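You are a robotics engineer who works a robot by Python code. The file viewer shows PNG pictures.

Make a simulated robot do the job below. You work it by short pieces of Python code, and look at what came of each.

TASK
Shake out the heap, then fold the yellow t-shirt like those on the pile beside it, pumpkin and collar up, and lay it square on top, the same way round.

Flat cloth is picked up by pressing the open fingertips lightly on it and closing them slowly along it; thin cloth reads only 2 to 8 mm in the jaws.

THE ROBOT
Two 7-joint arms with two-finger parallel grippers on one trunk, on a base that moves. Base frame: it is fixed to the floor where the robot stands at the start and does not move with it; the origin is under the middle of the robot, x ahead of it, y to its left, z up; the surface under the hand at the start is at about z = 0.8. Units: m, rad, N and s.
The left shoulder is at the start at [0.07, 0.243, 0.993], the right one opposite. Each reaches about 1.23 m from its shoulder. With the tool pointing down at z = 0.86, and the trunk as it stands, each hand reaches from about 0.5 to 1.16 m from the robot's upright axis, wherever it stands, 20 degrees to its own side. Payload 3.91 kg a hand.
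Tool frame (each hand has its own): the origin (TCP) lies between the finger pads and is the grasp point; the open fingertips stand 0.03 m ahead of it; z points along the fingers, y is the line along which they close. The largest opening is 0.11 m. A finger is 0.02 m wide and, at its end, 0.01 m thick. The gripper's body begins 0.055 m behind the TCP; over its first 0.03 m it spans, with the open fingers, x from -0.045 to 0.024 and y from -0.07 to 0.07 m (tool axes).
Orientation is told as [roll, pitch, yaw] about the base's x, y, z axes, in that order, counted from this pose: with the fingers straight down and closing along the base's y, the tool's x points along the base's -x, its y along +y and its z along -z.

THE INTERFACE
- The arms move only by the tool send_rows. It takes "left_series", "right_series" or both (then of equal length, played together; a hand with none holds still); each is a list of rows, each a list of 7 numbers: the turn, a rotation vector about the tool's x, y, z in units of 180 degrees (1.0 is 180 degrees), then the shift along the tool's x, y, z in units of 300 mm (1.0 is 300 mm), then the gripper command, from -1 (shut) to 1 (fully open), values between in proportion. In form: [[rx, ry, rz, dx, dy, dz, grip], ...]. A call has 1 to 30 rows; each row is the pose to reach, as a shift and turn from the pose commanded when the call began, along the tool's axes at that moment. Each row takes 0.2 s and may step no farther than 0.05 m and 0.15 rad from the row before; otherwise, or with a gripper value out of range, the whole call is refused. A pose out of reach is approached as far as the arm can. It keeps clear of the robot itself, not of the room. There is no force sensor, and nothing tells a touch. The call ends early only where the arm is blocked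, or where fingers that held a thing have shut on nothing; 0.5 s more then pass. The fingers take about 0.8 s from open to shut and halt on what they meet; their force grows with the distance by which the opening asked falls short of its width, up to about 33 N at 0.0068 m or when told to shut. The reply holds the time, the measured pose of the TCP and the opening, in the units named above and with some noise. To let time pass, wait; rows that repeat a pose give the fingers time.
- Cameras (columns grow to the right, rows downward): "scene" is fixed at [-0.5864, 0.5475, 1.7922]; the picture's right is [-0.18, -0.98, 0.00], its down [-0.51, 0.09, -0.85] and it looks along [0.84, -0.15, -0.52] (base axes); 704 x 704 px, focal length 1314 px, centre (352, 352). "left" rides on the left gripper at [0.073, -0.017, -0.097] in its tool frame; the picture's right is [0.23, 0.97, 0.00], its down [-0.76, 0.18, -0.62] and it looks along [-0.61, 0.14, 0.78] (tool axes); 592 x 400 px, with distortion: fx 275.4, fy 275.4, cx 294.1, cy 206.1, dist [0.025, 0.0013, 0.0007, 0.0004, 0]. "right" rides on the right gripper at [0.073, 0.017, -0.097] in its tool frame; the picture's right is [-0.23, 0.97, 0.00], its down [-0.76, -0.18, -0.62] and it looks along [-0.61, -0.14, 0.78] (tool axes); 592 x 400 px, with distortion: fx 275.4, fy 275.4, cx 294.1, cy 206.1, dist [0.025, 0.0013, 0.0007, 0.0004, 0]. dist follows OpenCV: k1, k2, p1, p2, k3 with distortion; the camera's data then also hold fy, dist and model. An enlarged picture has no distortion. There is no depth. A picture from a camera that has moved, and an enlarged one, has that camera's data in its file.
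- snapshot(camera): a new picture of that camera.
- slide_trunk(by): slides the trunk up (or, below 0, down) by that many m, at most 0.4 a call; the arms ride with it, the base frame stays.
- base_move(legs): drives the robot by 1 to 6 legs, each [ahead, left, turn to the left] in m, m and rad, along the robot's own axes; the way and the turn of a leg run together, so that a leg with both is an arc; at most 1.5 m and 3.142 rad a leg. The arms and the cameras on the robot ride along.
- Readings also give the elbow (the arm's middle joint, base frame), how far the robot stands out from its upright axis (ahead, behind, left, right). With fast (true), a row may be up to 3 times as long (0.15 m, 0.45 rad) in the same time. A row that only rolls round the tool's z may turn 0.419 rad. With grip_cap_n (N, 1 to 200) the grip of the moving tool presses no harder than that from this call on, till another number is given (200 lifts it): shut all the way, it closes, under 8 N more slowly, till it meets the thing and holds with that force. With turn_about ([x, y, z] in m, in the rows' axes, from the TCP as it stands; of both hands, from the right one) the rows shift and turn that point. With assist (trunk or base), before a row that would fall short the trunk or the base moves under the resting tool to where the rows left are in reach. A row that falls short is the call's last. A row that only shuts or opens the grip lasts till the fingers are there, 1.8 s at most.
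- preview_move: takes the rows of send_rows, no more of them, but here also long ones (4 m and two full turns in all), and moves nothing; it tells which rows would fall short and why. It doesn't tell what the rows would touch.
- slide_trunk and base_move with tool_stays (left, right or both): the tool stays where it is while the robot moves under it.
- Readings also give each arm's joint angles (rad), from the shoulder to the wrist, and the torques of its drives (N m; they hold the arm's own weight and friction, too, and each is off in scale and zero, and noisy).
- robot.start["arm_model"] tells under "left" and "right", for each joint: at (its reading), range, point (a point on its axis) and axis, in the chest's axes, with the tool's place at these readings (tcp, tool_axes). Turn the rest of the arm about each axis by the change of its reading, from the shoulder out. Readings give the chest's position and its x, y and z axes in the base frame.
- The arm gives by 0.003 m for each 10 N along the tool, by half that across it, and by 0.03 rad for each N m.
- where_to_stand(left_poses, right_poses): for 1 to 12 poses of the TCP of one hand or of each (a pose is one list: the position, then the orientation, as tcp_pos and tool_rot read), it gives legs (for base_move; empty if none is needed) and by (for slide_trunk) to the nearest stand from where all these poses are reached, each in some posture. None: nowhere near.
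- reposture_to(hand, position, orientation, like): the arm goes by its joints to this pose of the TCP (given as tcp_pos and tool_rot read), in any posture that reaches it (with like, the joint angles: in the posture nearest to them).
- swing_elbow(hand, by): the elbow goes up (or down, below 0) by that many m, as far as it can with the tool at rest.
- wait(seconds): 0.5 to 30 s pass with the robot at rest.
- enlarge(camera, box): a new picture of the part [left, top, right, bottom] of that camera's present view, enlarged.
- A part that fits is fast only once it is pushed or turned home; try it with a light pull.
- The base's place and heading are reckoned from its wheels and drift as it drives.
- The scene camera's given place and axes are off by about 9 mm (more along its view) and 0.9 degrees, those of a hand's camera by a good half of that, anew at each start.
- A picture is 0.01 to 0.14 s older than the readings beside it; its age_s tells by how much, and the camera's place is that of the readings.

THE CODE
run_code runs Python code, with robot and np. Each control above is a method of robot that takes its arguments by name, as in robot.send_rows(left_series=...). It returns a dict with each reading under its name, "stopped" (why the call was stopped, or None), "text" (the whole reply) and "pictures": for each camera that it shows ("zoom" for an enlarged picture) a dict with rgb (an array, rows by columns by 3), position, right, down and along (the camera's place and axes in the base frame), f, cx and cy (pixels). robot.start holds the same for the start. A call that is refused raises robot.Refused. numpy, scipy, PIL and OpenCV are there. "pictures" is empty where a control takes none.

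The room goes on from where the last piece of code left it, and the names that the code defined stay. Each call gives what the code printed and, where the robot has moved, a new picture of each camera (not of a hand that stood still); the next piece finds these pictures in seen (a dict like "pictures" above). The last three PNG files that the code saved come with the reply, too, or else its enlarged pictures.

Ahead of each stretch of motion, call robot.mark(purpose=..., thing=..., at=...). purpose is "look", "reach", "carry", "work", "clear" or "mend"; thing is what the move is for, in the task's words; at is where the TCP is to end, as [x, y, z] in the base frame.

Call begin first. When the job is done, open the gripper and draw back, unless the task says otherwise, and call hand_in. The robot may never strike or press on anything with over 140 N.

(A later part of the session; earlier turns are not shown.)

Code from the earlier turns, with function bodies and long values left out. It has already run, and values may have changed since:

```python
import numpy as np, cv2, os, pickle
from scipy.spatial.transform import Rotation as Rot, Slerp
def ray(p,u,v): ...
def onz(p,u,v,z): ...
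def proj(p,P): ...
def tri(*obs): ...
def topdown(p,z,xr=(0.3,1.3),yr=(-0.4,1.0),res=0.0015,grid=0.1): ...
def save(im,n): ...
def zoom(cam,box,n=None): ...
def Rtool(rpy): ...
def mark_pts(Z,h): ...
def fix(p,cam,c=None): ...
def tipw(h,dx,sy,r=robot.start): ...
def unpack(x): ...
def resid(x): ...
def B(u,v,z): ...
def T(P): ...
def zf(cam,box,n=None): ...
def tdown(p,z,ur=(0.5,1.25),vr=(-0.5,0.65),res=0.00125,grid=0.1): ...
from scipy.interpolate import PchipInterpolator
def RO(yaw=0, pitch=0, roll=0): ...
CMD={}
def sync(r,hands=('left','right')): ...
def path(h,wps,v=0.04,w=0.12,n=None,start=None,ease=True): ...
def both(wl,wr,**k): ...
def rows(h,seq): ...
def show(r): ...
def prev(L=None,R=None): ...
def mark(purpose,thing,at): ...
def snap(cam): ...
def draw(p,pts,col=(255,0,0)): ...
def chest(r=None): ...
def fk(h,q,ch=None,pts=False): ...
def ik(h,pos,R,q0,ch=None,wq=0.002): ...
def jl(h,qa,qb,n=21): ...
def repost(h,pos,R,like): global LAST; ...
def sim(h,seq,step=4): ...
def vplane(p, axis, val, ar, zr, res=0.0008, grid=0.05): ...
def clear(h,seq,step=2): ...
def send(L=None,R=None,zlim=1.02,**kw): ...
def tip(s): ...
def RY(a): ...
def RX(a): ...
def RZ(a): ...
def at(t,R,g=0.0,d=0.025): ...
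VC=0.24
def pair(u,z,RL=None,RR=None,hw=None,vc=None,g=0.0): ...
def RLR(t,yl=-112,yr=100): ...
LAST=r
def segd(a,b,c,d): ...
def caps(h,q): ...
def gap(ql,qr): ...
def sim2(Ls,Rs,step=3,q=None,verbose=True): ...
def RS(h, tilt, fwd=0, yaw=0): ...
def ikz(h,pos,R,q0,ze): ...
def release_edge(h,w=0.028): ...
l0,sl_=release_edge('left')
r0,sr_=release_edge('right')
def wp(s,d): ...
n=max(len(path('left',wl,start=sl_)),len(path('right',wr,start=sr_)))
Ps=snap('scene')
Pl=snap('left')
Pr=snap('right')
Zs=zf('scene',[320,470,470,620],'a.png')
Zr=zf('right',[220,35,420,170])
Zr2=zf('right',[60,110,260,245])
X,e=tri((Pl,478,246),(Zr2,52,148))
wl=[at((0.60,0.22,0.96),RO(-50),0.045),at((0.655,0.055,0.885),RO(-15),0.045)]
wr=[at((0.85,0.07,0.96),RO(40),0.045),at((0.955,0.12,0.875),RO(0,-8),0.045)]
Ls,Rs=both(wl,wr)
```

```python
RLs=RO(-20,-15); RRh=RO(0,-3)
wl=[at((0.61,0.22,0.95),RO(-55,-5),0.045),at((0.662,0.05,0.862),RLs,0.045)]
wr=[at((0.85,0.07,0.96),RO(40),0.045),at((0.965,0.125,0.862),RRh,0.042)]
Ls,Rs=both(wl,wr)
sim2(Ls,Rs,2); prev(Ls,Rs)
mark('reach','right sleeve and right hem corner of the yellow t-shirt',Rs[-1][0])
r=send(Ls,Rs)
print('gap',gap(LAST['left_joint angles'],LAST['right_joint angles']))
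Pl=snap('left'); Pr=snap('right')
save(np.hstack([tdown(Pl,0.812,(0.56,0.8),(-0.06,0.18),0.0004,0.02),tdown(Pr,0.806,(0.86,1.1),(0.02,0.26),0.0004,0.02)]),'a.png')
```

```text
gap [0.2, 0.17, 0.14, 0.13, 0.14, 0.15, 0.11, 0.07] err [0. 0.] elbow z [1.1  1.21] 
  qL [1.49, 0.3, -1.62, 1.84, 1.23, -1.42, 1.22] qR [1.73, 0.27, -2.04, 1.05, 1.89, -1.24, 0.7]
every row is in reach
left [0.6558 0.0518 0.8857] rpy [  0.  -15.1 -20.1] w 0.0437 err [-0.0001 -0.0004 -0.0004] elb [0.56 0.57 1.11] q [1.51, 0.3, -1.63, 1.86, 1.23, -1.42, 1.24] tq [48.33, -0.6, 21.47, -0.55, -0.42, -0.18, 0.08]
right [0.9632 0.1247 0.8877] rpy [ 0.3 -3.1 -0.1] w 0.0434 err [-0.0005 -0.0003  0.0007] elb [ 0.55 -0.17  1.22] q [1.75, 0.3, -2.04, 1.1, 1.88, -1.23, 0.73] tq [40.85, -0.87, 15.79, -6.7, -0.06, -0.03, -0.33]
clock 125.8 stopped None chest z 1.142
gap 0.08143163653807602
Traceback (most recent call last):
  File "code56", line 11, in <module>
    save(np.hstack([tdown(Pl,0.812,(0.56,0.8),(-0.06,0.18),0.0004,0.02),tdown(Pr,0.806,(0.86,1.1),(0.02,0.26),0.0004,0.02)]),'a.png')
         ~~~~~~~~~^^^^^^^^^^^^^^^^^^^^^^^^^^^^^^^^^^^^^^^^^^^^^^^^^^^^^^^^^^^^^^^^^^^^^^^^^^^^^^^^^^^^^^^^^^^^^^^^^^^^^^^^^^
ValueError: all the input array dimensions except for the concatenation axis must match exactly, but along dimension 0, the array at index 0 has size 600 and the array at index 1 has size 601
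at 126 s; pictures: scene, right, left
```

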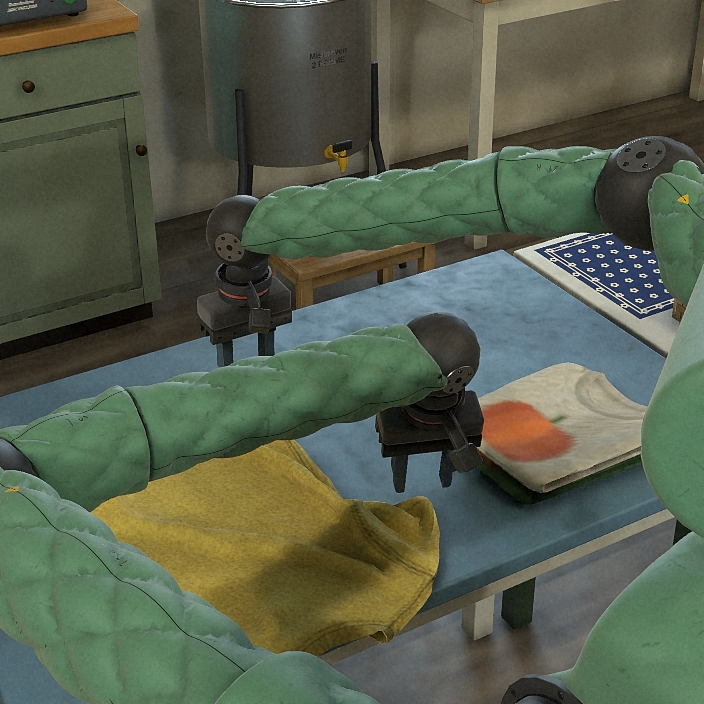

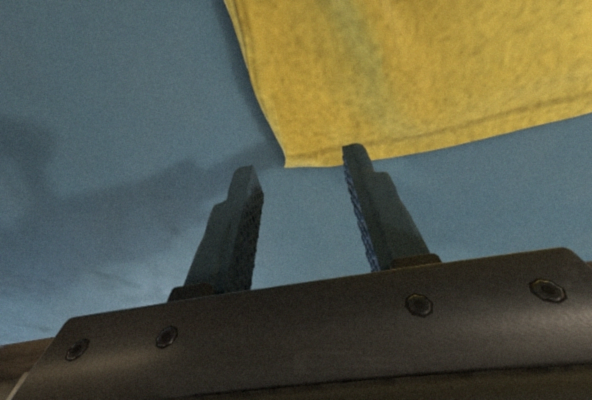

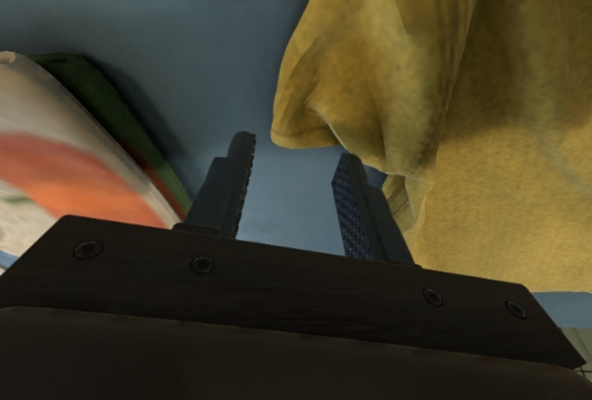

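```python
def hs(ims):
    h=min(i.shape[0] for i in ims); return np.hstack([i[:h] for i in ims])
save(hs([tdown(Pl,0.812,(0.56,0.8),(-0.06,0.18),0.0004,0.02),tdown(Pr,0.806,(0.86,1.1),(0.02,0.26),0.0004,0.02)]),'a.png')
X,e=tri((Pr,286,166),(Zr2,52,148)); print('hem corner',T(X).round(3),e)
X,e=tri((Pl,273,143),(Zs,512,140),(Zr,104,60)); print('cuff corner',T(X).round(3),e)
```

```text
hem corner [0.991 0.111 0.807] [0.0005, 0.0005]
cuff corner [0.682 0.026 0.813] [0.0039, 0.0033, 0.0006]
at 126 s; pictures: a.png
```

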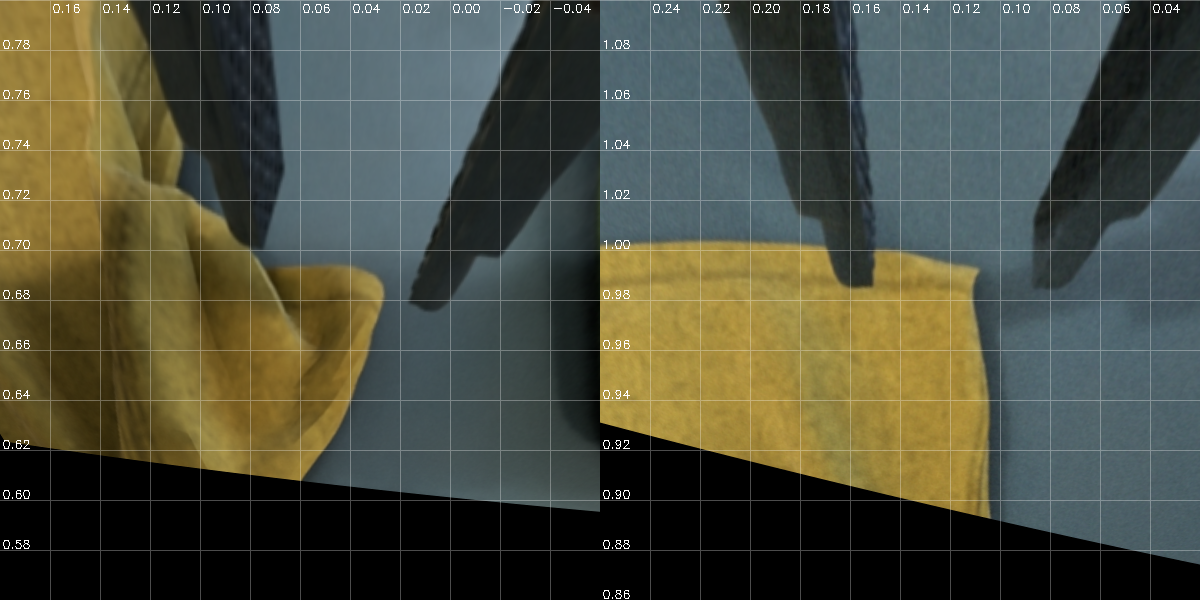

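```python
def tp(t,R,g=0.0): return at(t,R,g,d=0.03)
gl=tp((0.671,0.043,0.8038),RLs,0.038); gr=tp((0.968,0.124,0.8018),RRh,0.042)
Ls,Rs=both([tp((0.668,0.043,0.83),RLs,0.038),gl],[tp((0.968,0.124,0.83),RRh,0.042),gr],v=0.015)
mark('reach','right sleeve and right hem corner of the yellow t-shirt',gr[0])
r=send(Ls,Rs)
Zl=zf('left',[190,70,410,219]); Zr=zf('right',[190,70,410,219]); save(hs([Zl['rgb'],Zr['rgb']]),'a.png')
```

```text
left [0.6633 0.0449 0.8337] rpy [  0.1 -14.9 -20.1] w 0.0374 err [-0.0004 -0.0008  0.0009] elb [0.56 0.56 1.08] q [1.47, 0.27, -1.68, 1.81, 1.18, -1.37, 1.23] tq [46.49, -0.56, 19.07, -0.63, -0.51, -0.29, 0.16]
right [0.9661 0.1235 0.8327] rpy [ 0.4 -3.1 -0.1] w 0.0434 err [-0.0003 -0.0005  0.0009] elb [ 0.56 -0.16  1.19] q [1.69, 0.28, -2.07, 1.06, 1.87, -1.18, 0.72] tq [38.94, -2.64, 13.84, -5.43, 0.09, -0.13, -0.23]
clock 127.2 stopped None chest z 1.1428
at 127 s; pictures: scene, right, left, a.png
```

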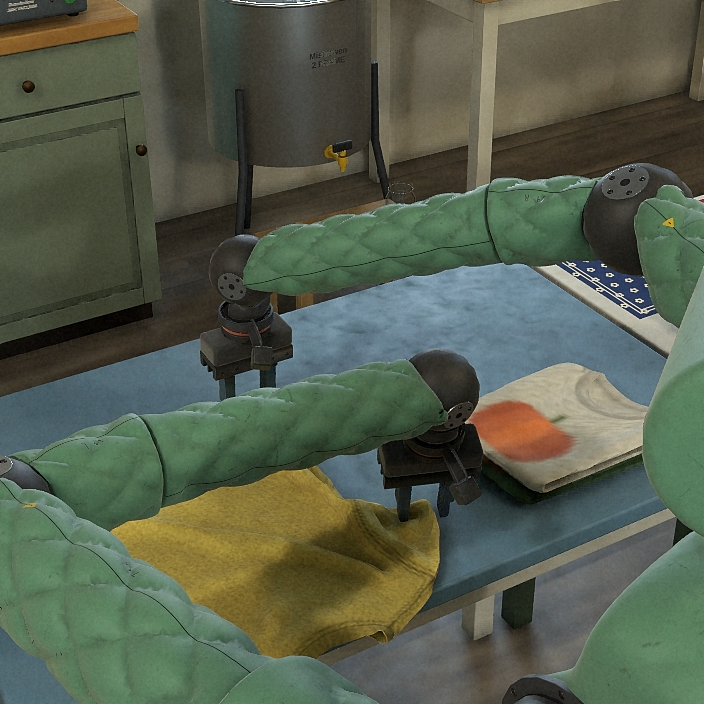

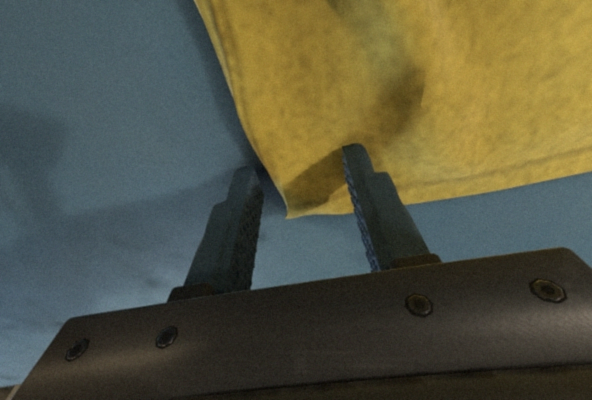

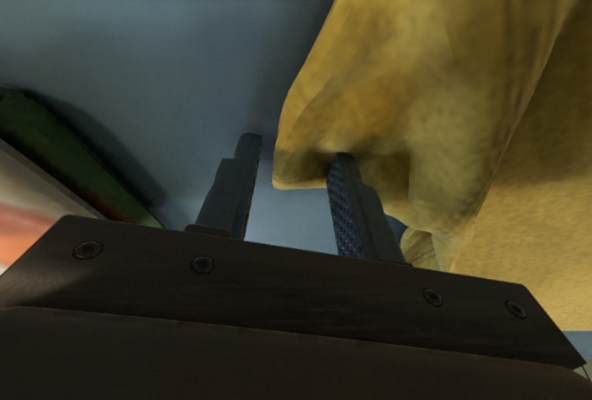

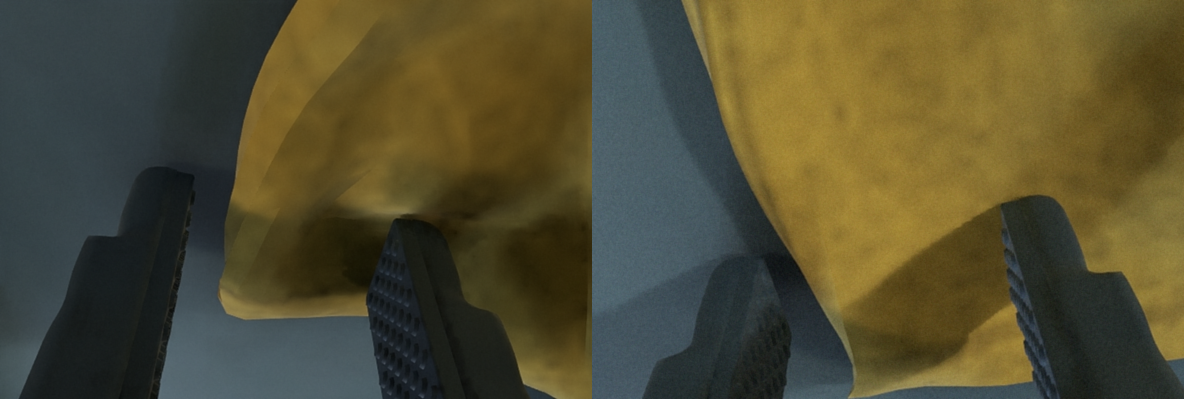

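```python
def pinch(h,shift=(0,0,0),n=6,dz=-0.001):
    p,R,g=CMD[h]; out=[]
    for i in range(1,n+1):
        s=i/n; out.append((p+np.array(shift)*s+np.array([0,0,dz]),R,g*(1-s)))
    return out+[out[-1]]*2
r=send(pinch('left',(-0.001,-0.004,0)),pinch('right',(0,-0.006,0)))
Zl=zf('left',[190,70,410,219]); Zr=zf('right',[190,70,410,219]); save(hs([Zl['rgb'],Zr['rgb']]),'a.png')
```

```text
left [0.6626 0.0413 0.8334] rpy [  0.3 -15.  -20.3] w 0.0029 err [-0.0001 -0.0004  0.0016] elb [0.56 0.55 1.08] q [1.46, 0.27, -1.68, 1.81, 1.18, -1.38, 1.23] tq [44.45, -1.93, 17.97, 0.19, -0.07, -0.1, 0.24]
right [0.9663 0.119  0.8327] rpy [ 0.  -3.1  0.1] w 0.0031 err [-0.0001  0.001   0.0019] elb [ 0.56 -0.16  1.19] q [1.69, 0.28, -2.06, 1.06, 1.86, -1.18, 0.71] tq [38.5, 1.17, 13.98, -5.41, -0.26, 0.12, -0.32]
clock 130.8 stopped None chest z 1.1426
at 131 s; pictures: scene, right, left, a.png
```

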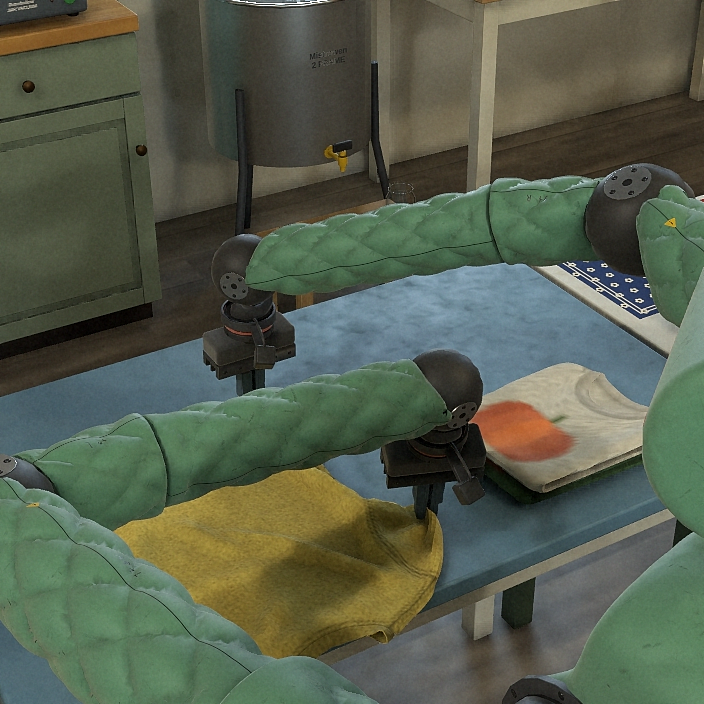

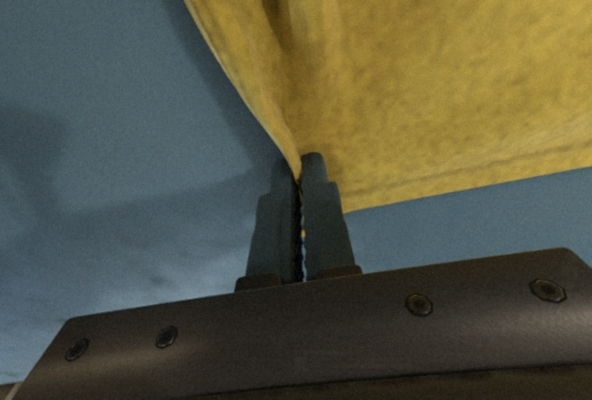

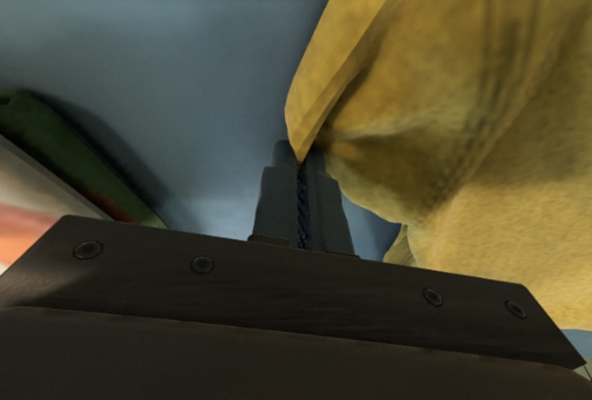

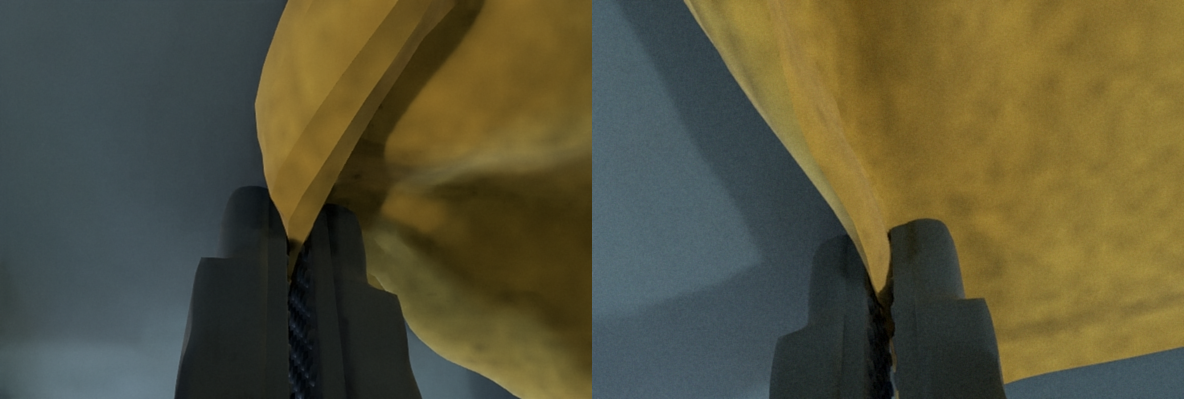

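```python
wl=[tp((0.66,0.034,0.822),RO(-25,-15)),tp((0.635,0.018,0.828),RO(-35,-15))]
wr=[tp((0.968,0.115,0.815),RRh),tp((0.970,0.110,0.822),RRh)]
Ls,Rs=both(wl,wr,v=0.012)
sim2(Ls,Rs,2)
mark('work','right side of the yellow t-shirt, drawn flat and folded in',Rs[-1][0])
r=send(Ls,Rs)
print('gap',gap(LAST['left_joint angles'],LAST['right_joint angles']))
Ps=snap('scene'); Pl=snap('left'); Pr=snap('right')
save(hs([tdown(p,0.808,(0.45,1.1),(-0.08,0.56),0.0012) for p in (Ps,Pl,Pr)]),'a.png')
```

```text
gap [0.07, 0.07, 0.08, 0.08] err [0. 0.] elbow z [1.08 1.18] 
  qL [1.48, 0.27, -1.67, 1.85, 1.23, -1.33, 1.02] qR [1.69, 0.28, -2.06, 1.04, 1.88, -1.21, 0.69]
left [0.6287 0.022  0.8566] rpy [  0.2 -14.8 -35.2] w 0.0026 err [ 0.     -0.0005 -0.0004] elb [0.56 0.55 1.1 ] q [1.49, 0.26, -1.67, 1.87, 1.23, -1.35, 1.03] tq [48.66, -1.33, 21.51, 0.14, -0.53, -0.19, 0.16]
right [0.9681 0.1093 0.8527] rpy [-0.1 -3.   0.1] w 0.0031 err [-0.0003 -0.0007  0.0007] elb [ 0.56 -0.17  1.2 ] q [1.71, 0.3, -2.05, 1.08, 1.86, -1.21, 0.71] tq [41.36, -1.92, 16.86, -6.68, -0.37, 0.35, -0.23]
clock 132.9 stopped None chest z 1.1424
gap 0.08475102500113373
at 133 s; pictures: scene, right, left, a.png
```

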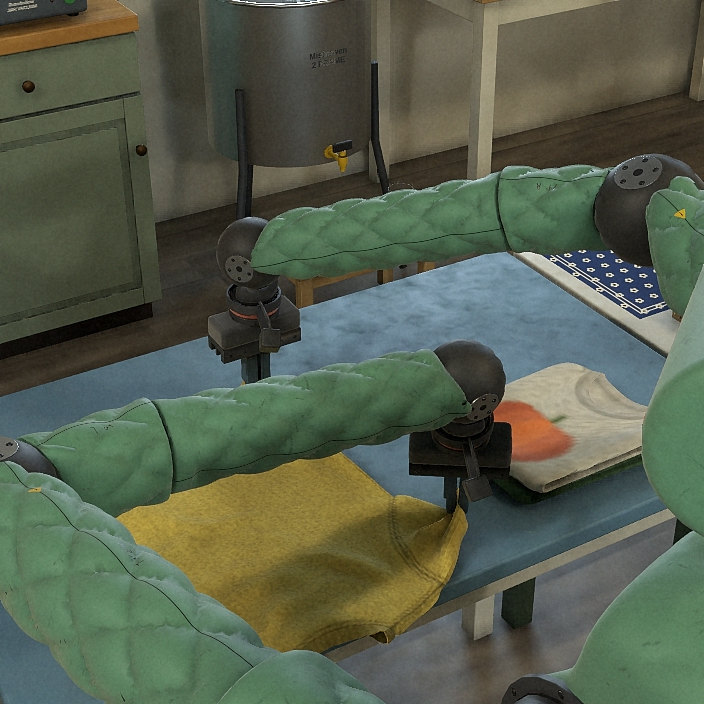

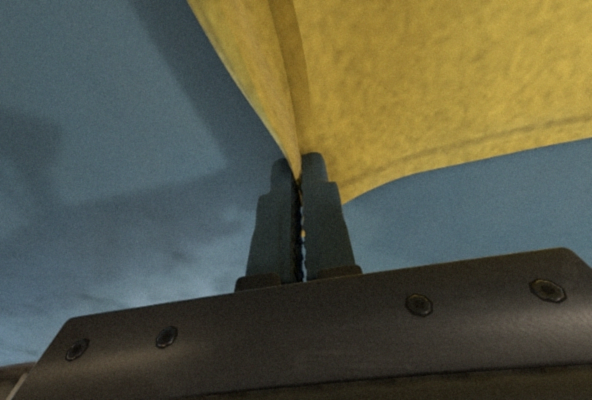

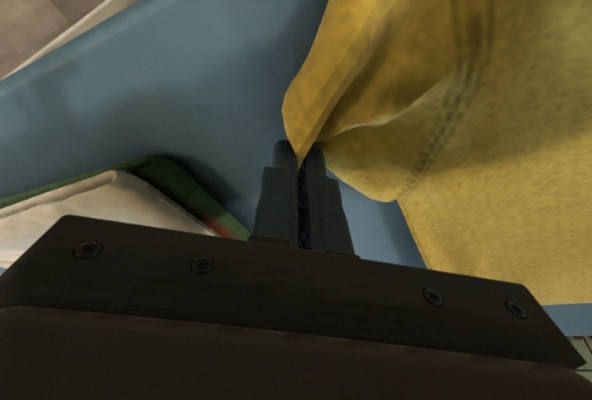

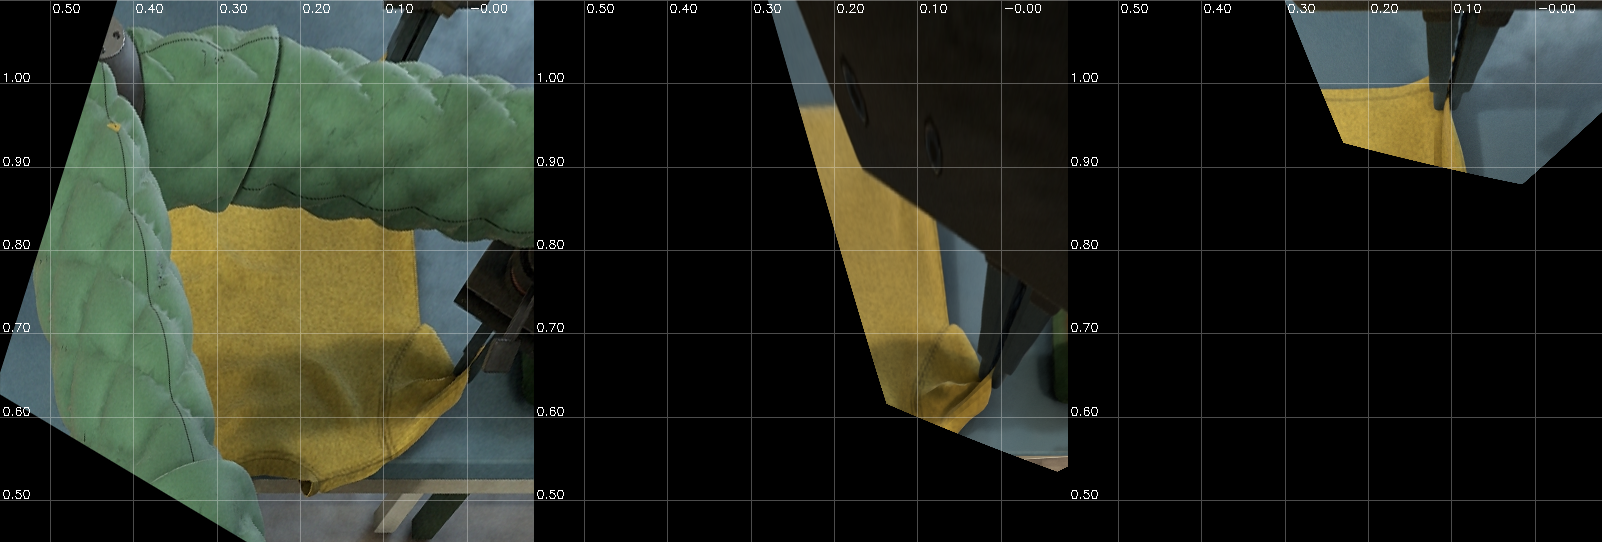

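```python
def arc(u0,u1,v0,z0,v1,z1,vf,hmax,Rf,ths=(45,90,135)):
    out=[]
    for th in ths:
        s=th/180; c=np.cos(np.radians(th)); rr=(v0-vf) if c>0 else (vf-v1)
        out.append(tp((u0+(u1-u0)*s,vf+rr*c,z0+(z1-z0)*s+(hmax-(z0+z1)/2)*np.sin(np.radians(th))),Rf(s)))
    out.append(tp((u1,v1,z1),Rf(1.0))); return out
wl=arc(0.635,0.637,0.018,0.828,0.272,0.820,0.147,0.915,lambda s:RZ(-35+60*s)@RX(-40*s)@RO(0,-15*(1-s)))
wr=arc(0.970,0.970,0.110,0.822,0.184,0.816,0.147,0.842,lambda s:RX(-40*s)@RO(0,-3-5*s))
def sync_paths(wl,wr,n):
    # both hands pass their k-th waypoints together
    out=[]
    for h,w in (('left',wl),('right',wr)):
        P=np.array([CMD[h][0]]+[x[0] for x in w]); rs=Rot.from_matrix(np.array([CMD[h][1]]+[x[1] for x in w])); G=[CMD[h][2]]+[x[2] for x in w]
        t=np.arange(len(P)); f=PchipInterpolator(t,P); sl=Slerp(t,rs)
        s=np.arange(1,n+1)/n; a=min(0.3,2.0/n); vm=1/(1-a)
        s=np.where(s<a,vm*s*s/(2*a),np.where(s>1-a,1-vm*(1-s)**2/(2*a),vm*(s-a/2))); tt=np.clip(s*t[-1],0,t[-1])
        out.append([(f(x),sl(x).as_matrix(),float(np.interp(x,t,G))) for x in tt])
    return out
Ls,Rs=sync_paths(wl,wr,18)
print([round(float(np.linalg.norm(tip(a)-tip(b))),3) for a,b in zip(Ls,Rs)])
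sim2(Ls,Rs,2); prev(Ls,Rs)
```

```text
[0.348, 0.347, 0.347, 0.346, 0.345, 0.344, 0.343, 0.342, 0.342, 0.342, 0.342, 0.343, 0.343, 0.344, 0.344, 0.345, 0.345, 0.345]
gap [0.08, 0.06, 0.06, 0.08, 0.09, 0.11, 0.12, 0.13, 0.15, 0.15] err [0. 0.] elbow z [1.01 1.17] 
  qL [1.17, 0.93, -1.42, 2.14, 1.22, -0.85, 1.65] qR [1.68, -0.11, -2.34, 0.8, 1.63, -1.53, 0.81]
every row is in reach
at 133 s; pictures: scene
```

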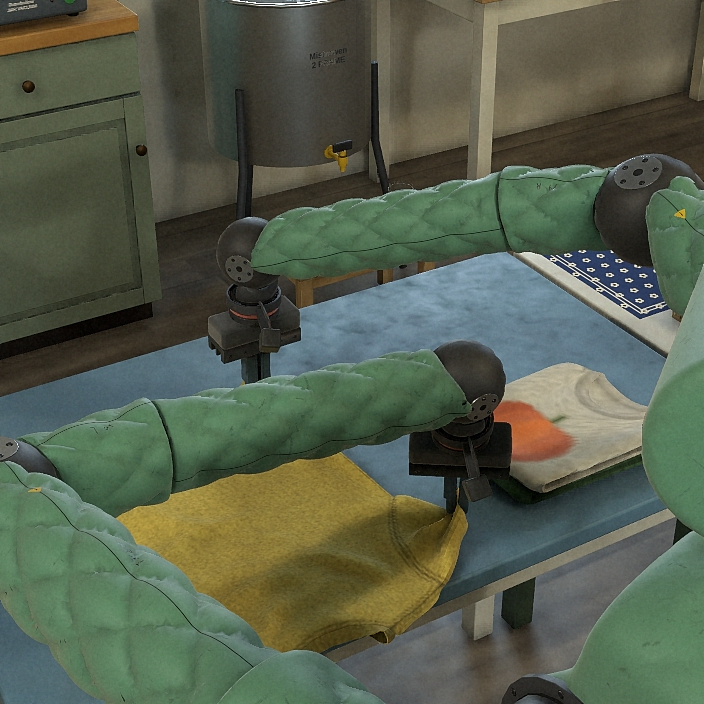

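```python
mark('work','right side of the yellow t-shirt, folded in',Rs[-1][0])
r=robot.swing_elbow(hand='left',by=0.12); LAST=r; show(r)
sim2(Ls,Rs,2)
r=send(Ls,Rs,zlim=1.06)
Ps=snap('scene'); Pl=snap('left'); Pr=snap('right')
save(hs([tdown(p,0.812,(0.45,1.1),(-0.08,0.56),0.0012) for p in (Ps,Pl,Pr)]),'a.png')
```

```text
left [0.6278 0.0209 0.8559] rpy [  0.2 -14.8 -35.1] w 0.0026 err [-0.0008 -0.0015 -0.0011] elb [0.56 0.52 1.21] q [1.72, 0.21, -1.91, 1.87, 1.37, -1.11, 1.11] tq [48.75, 1.84, 20.7, -3.61, -0.39, -0.25, 0.17]
right [0.968  0.1092 0.8527] rpy [-0.1 -3.1  0.1] w 0.0031 err [-0.0005 -0.0008  0.0007] elb [ 0.56 -0.17  1.2 ] q [1.71, 0.3, -2.05, 1.08, 1.86, -1.21, 0.71] tq [40.07, -1.39, 16.77, -7.93, -0.09, 0.4, -0.29]
clock 134.1 stopped None chest z 1.1416
gap [0.08, 0.06, 0.06, 0.08, 0.09, 0.11, 0.12, 0.13, 0.14, 0.15] err [0. 0.] elbow z [1.11 1.17] 
  qL [1.49, 0.92, -1.79, 2.14, 1.25, -0.66, 1.75] qR [1.68, -0.11, -2.34, 0.79, 1.63, -1.53, 0.81]
left [0.629  0.2893 0.8432] rpy [-39.9   0.   24.9] w 0.0026 err [ 0.0002 -0.0002  0.0002] elb [0.39 0.85 1.11] q [1.5, 0.91, -1.8, 2.15, 1.22, -0.67, 1.78] tq [37.51, 1.14, 19.34, 1.06, -0.27, 0.37, 0.21]
right [0.9658 0.2043 0.8399] rpy [-40.3  -6.1   5.2] w 0.0031 err [-0.      0.0012  0.0011] elb [0.57 0.01 1.16] q [1.64, -0.04, -2.15, 0.84, 1.45, -1.61, 0.83] tq [41.07, 1.79, 12.5, -8.28, -0.57, -0.4, -0.23]
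clock 138.7 stopped None chest z 1.1429
at 139 s; pictures: scene, right, left, a.png
```

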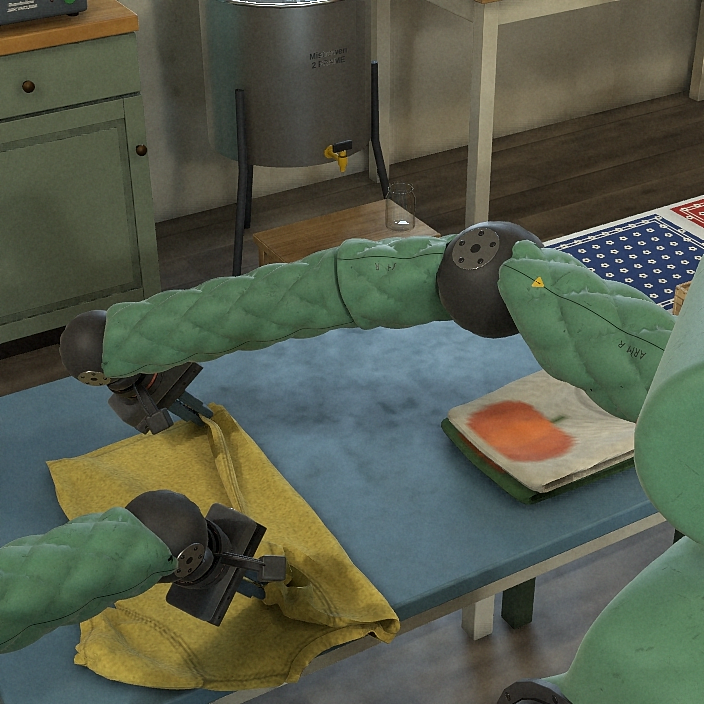

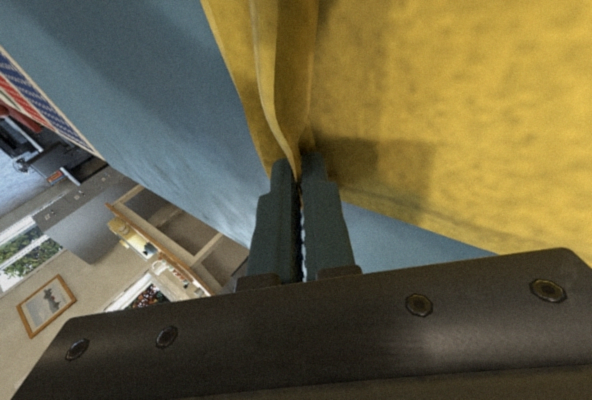

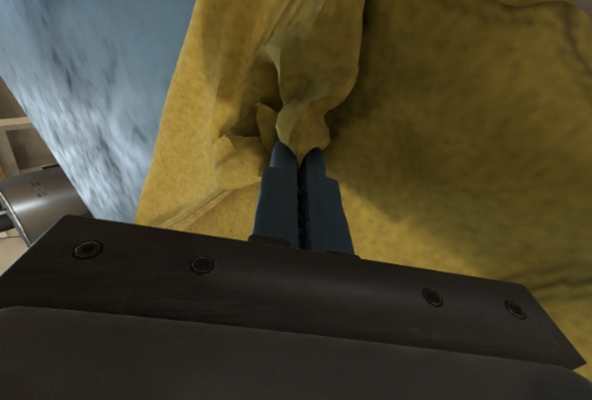

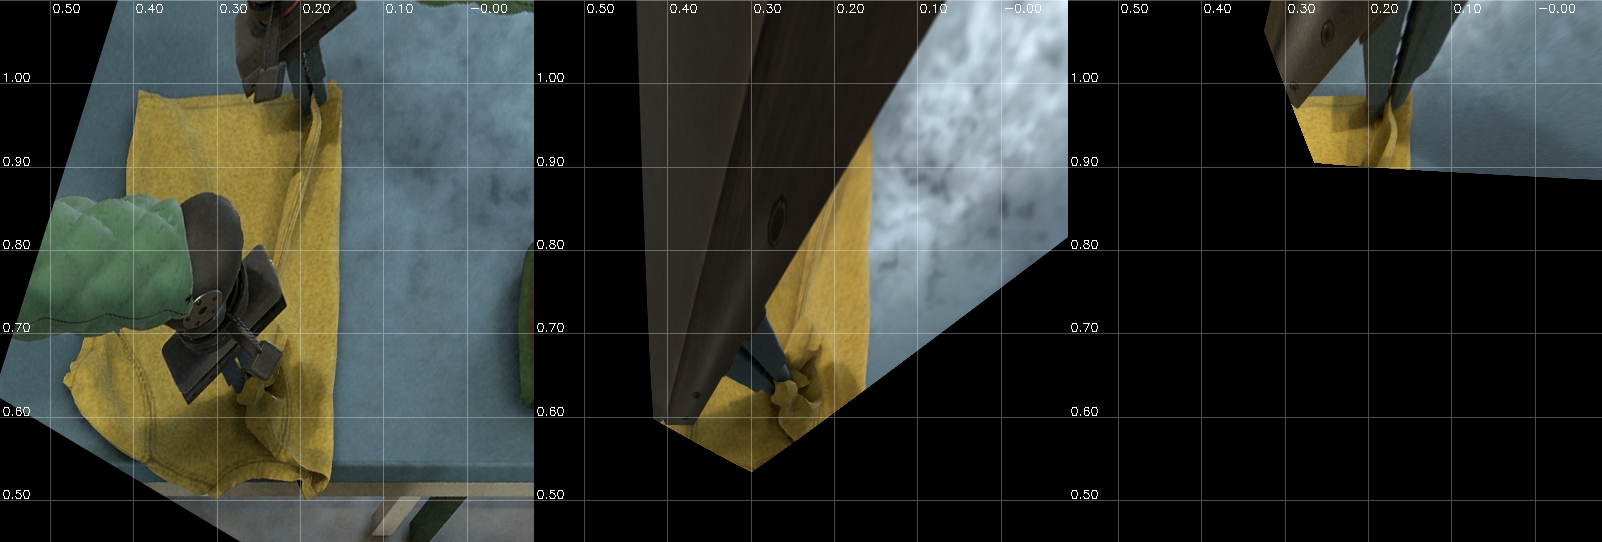

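```python
Zs=zf('scene',[230,510,420,700],'a.png'); Zs2=zf('scene',[130,370,330,570],'b.png')
Zall=zf('scene',[30,330,404,704])
save(hs([tdown(Zall,0.806,(0.48,1.04),(0.08,0.52),0.0007,0.02),tdown(Zall,0.816,(0.48,1.04),(0.08,0.52),0.0007,0.02)]),'c.png')
```

```text
at 139 s; pictures: a.png, b.png, c.png
```

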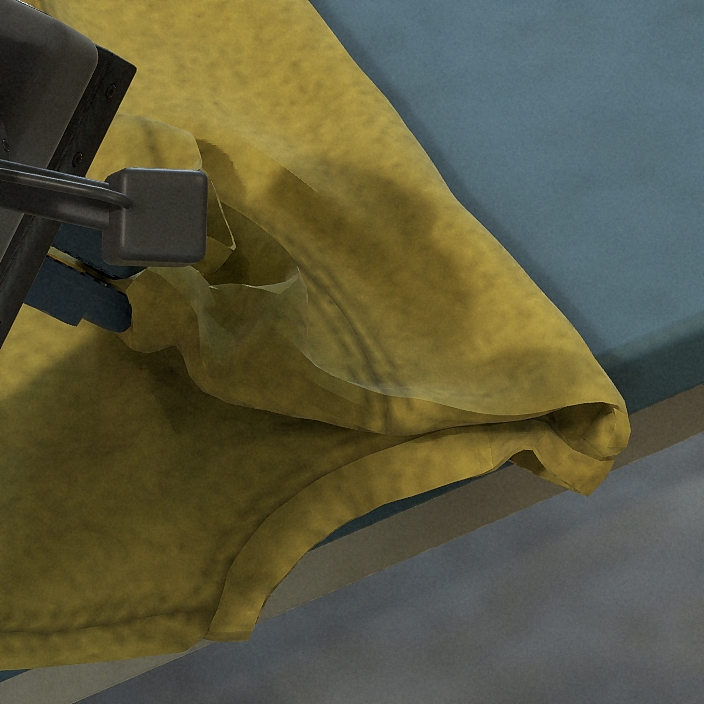

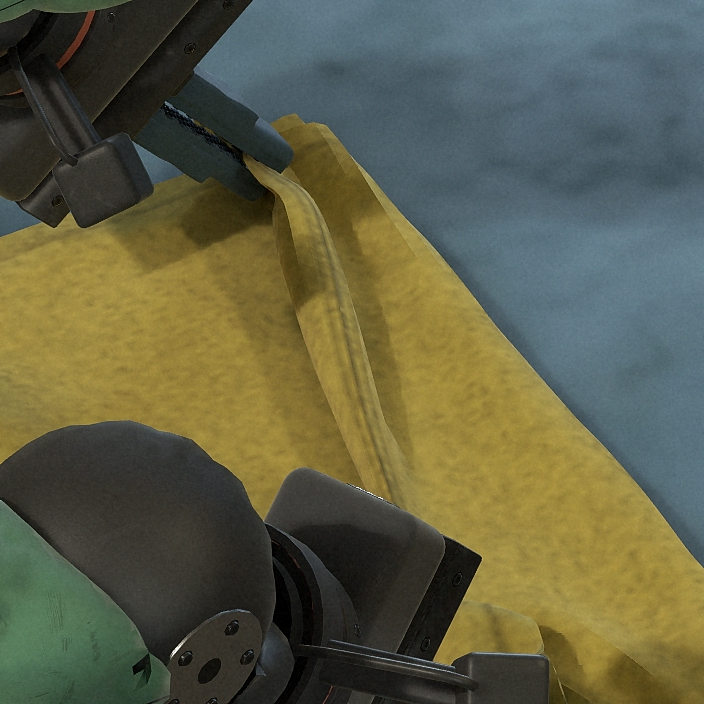

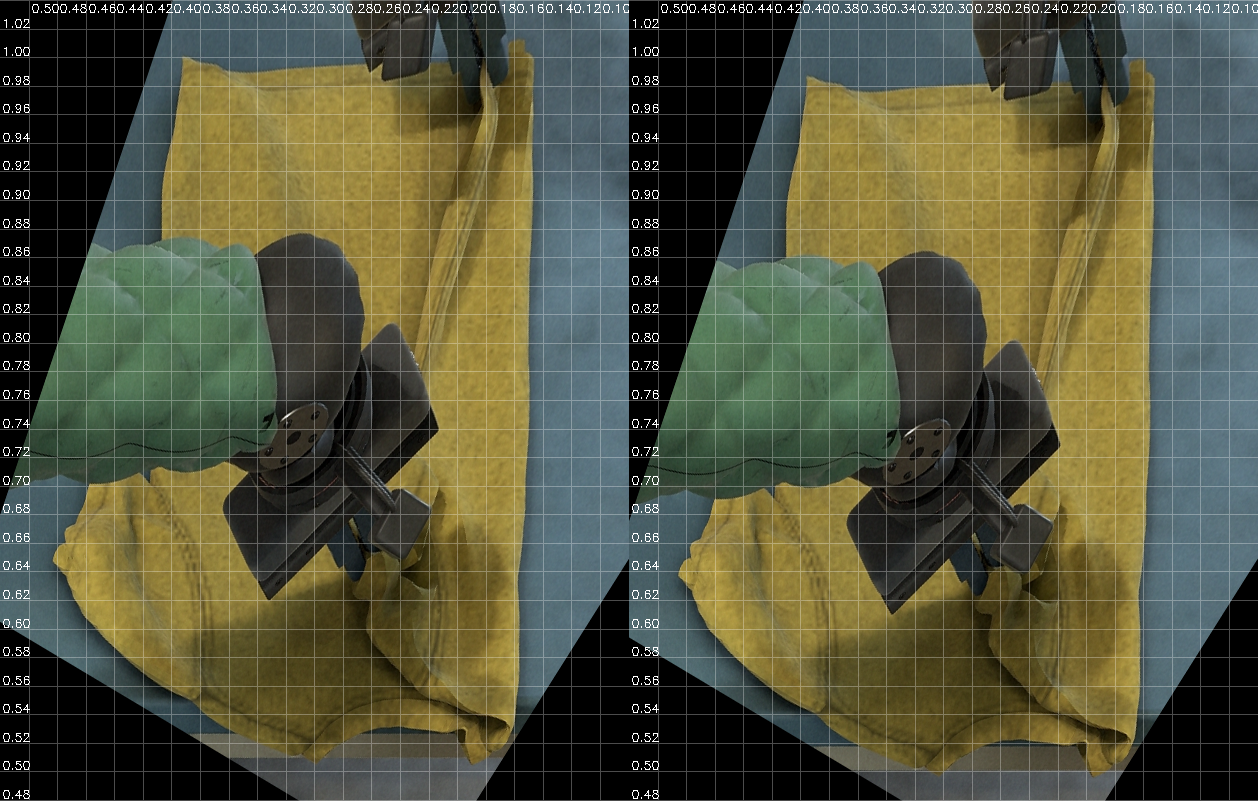

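```python
pl,Rl,_=CMD['left']; pr,Rr,_=CMD['right']
Ls,Rs=sync_paths([(pl+[0,-0.012,0.008],Rl,0.0),(pl+[0,-0.026,0.002],Rl,0.0)],[(pr+[0,-0.011,0.006],Rr,0.0),(pr+[0,-0.022,0.002],Rr,0.0)],5)
mark('work','right side of the yellow t-shirt, fold set to width',Rs[-1][0])
r=send(Ls,Rs)
Zall=zf('scene',[30,330,424,704]); Zs=zf('scene',[230,510,420,700],'a.png'); Zs2=zf('scene',[130,370,330,570],'b.png')
save(tdown(Zall,0.81,(0.48,1.04),(0.08,0.52),0.0007,0.05),'c.png')
```

```text
left [0.6287 0.2634 0.8453] rpy [-39.9   0.   24.9] w 0.0026 err [-0.0001 -0.0001  0.0003] elb [0.4  0.83 1.1 ] q [1.49, 0.86, -1.78, 2.15, 1.18, -0.69, 1.84] tq [38.4, 1.86, 19.41, 1.39, -0.3, 0.38, 0.28]
right [0.9652 0.1822 0.8422] rpy [-40.3  -6.1   5.2] w 0.0031 err [-0.0006  0.0011  0.0014] elb [ 0.57 -0.01  1.17] q [1.65, -0.0, -2.15, 0.89, 1.44, -1.61, 0.84] tq [41.19, 1.14, 13.05, -9.27, -0.36, -0.25, -0.41]
clock 140.1 stopped None chest z 1.1429
at 140 s; pictures: scene, right, left, a.png, b.png, c.png
```

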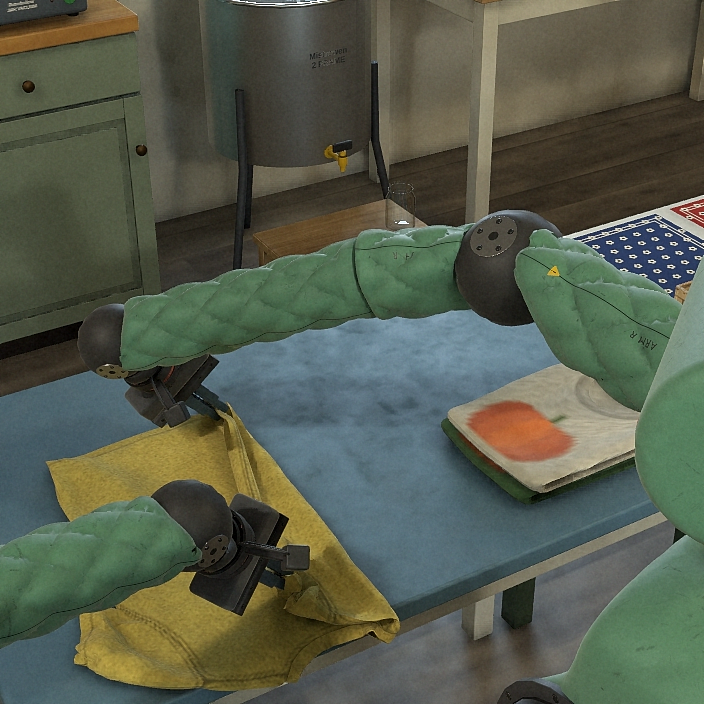

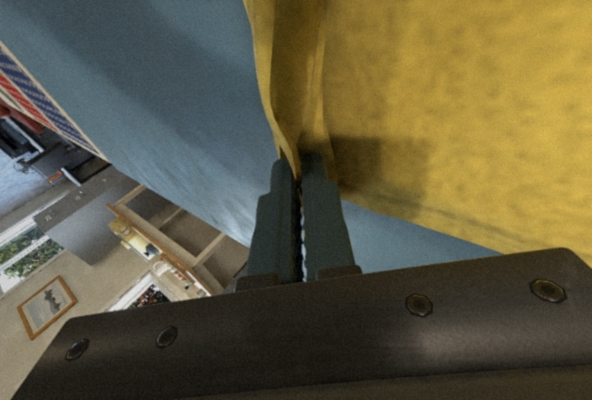

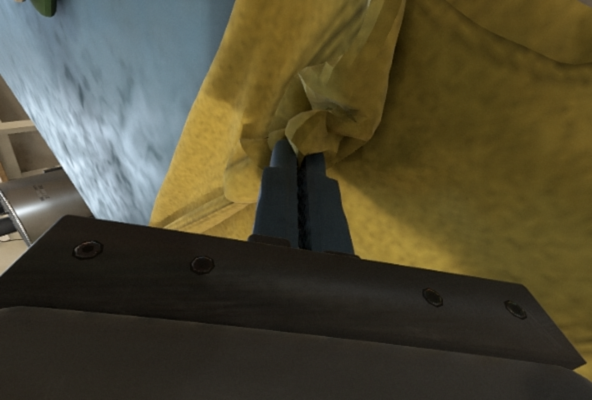

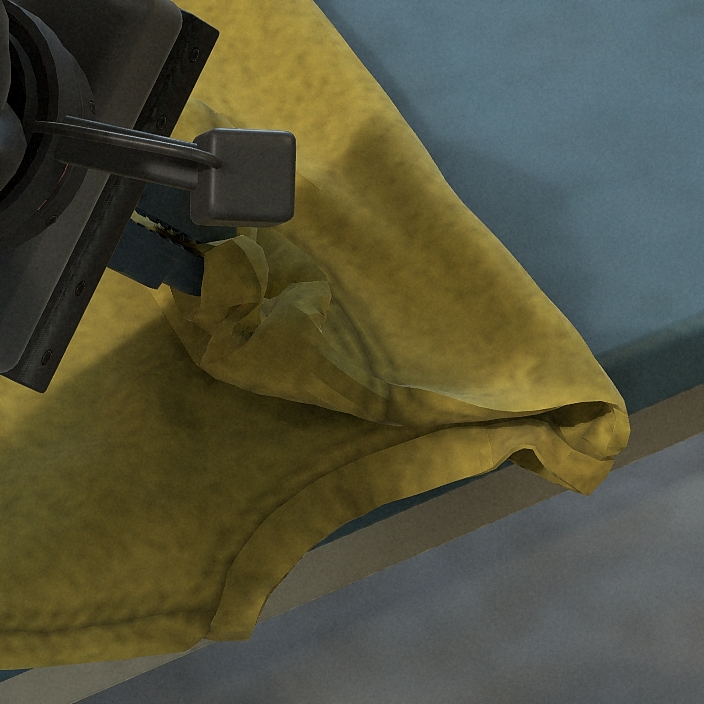

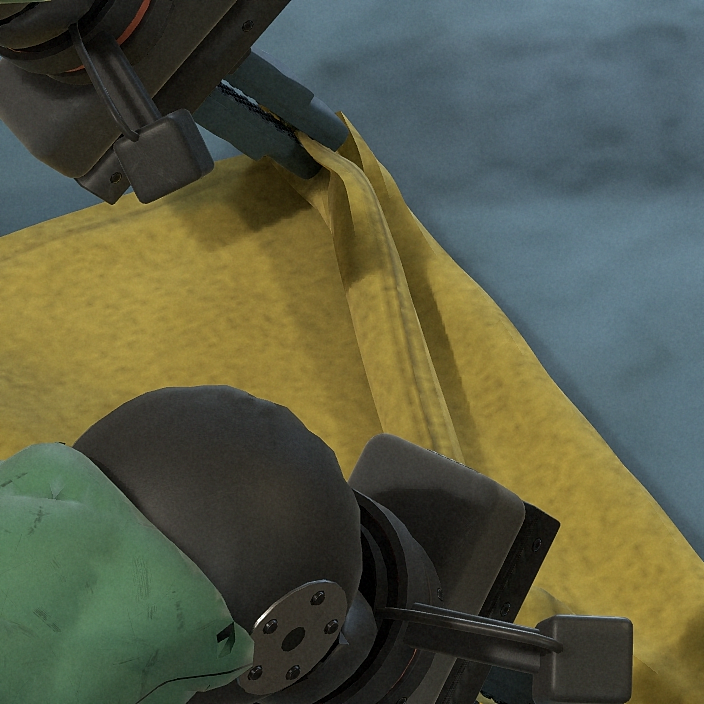

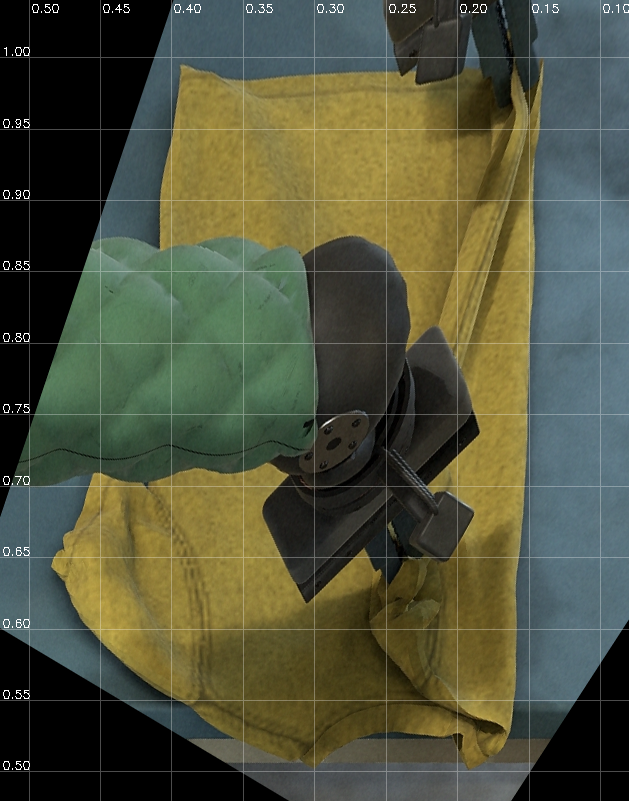

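```python
fL=lambda s:RZ(-35+60*s)@RX(-40*s)@RO(0,-15*(1-s)); fR=lambda s:RX(-40*s)@RO(0,-3-5*s)
wl=[tp((0.632,0.225,0.875),fL(0.8)),tp((0.63,0.155,0.91),fL(0.55)),tp((0.63,0.085,0.892),fL(0.35))]
wr=[tp((0.97,0.16,0.832),fR(0.8)),tp((0.97,0.14,0.838),fR(0.55)),tp((0.97,0.118,0.831),fR(0.35))]
Ls,Rs=sync_paths(wl,wr,11)
sim2(Ls,Rs,2)
mark('mend','right side of the yellow t-shirt, lifted to refold it wider',Rs[-1][0])
r=send(Ls,Rs,zlim=1.06)
Zs=zf('scene',[290,430,520,660],'a.png')
```

```text
gap [0.14, 0.13, 0.12, 0.1, 0.09, 0.09] err [0. 0.] elbow z [1.11 1.16] 
  qL [1.71, 0.42, -1.8, 1.95, 1.52, -1.08, 1.32] qR [1.65, 0.23, -1.95, 1.02, 1.59, -1.41, 0.78]
left [0.626  0.093  0.9201] rpy [-13.9  -9.5 -11.7] w 0.0026 err [-0.0008 -0.0002 -0.0006] elb [0.53 0.63 1.22] q [1.74, 0.41, -1.82, 1.97, 1.52, -1.07, 1.34] tq [46.98, 0.1, 20.66, -3.27, -0.34, 0.01, 0.29]
right [0.967  0.125  0.8609] rpy [-14.   -4.5   1.4] w 0.0031 err [-0.0005 -0.0003  0.0009] elb [ 0.56 -0.14  1.18] q [1.67, 0.24, -1.96, 1.05, 1.6, -1.41, 0.8] tq [41.98, -0.96, 16.44, -6.15, -0.28, 0.11, -0.33]
clock 143.3 stopped None chest z 1.1419
at 143 s; pictures: scene, right, left, a.png
```

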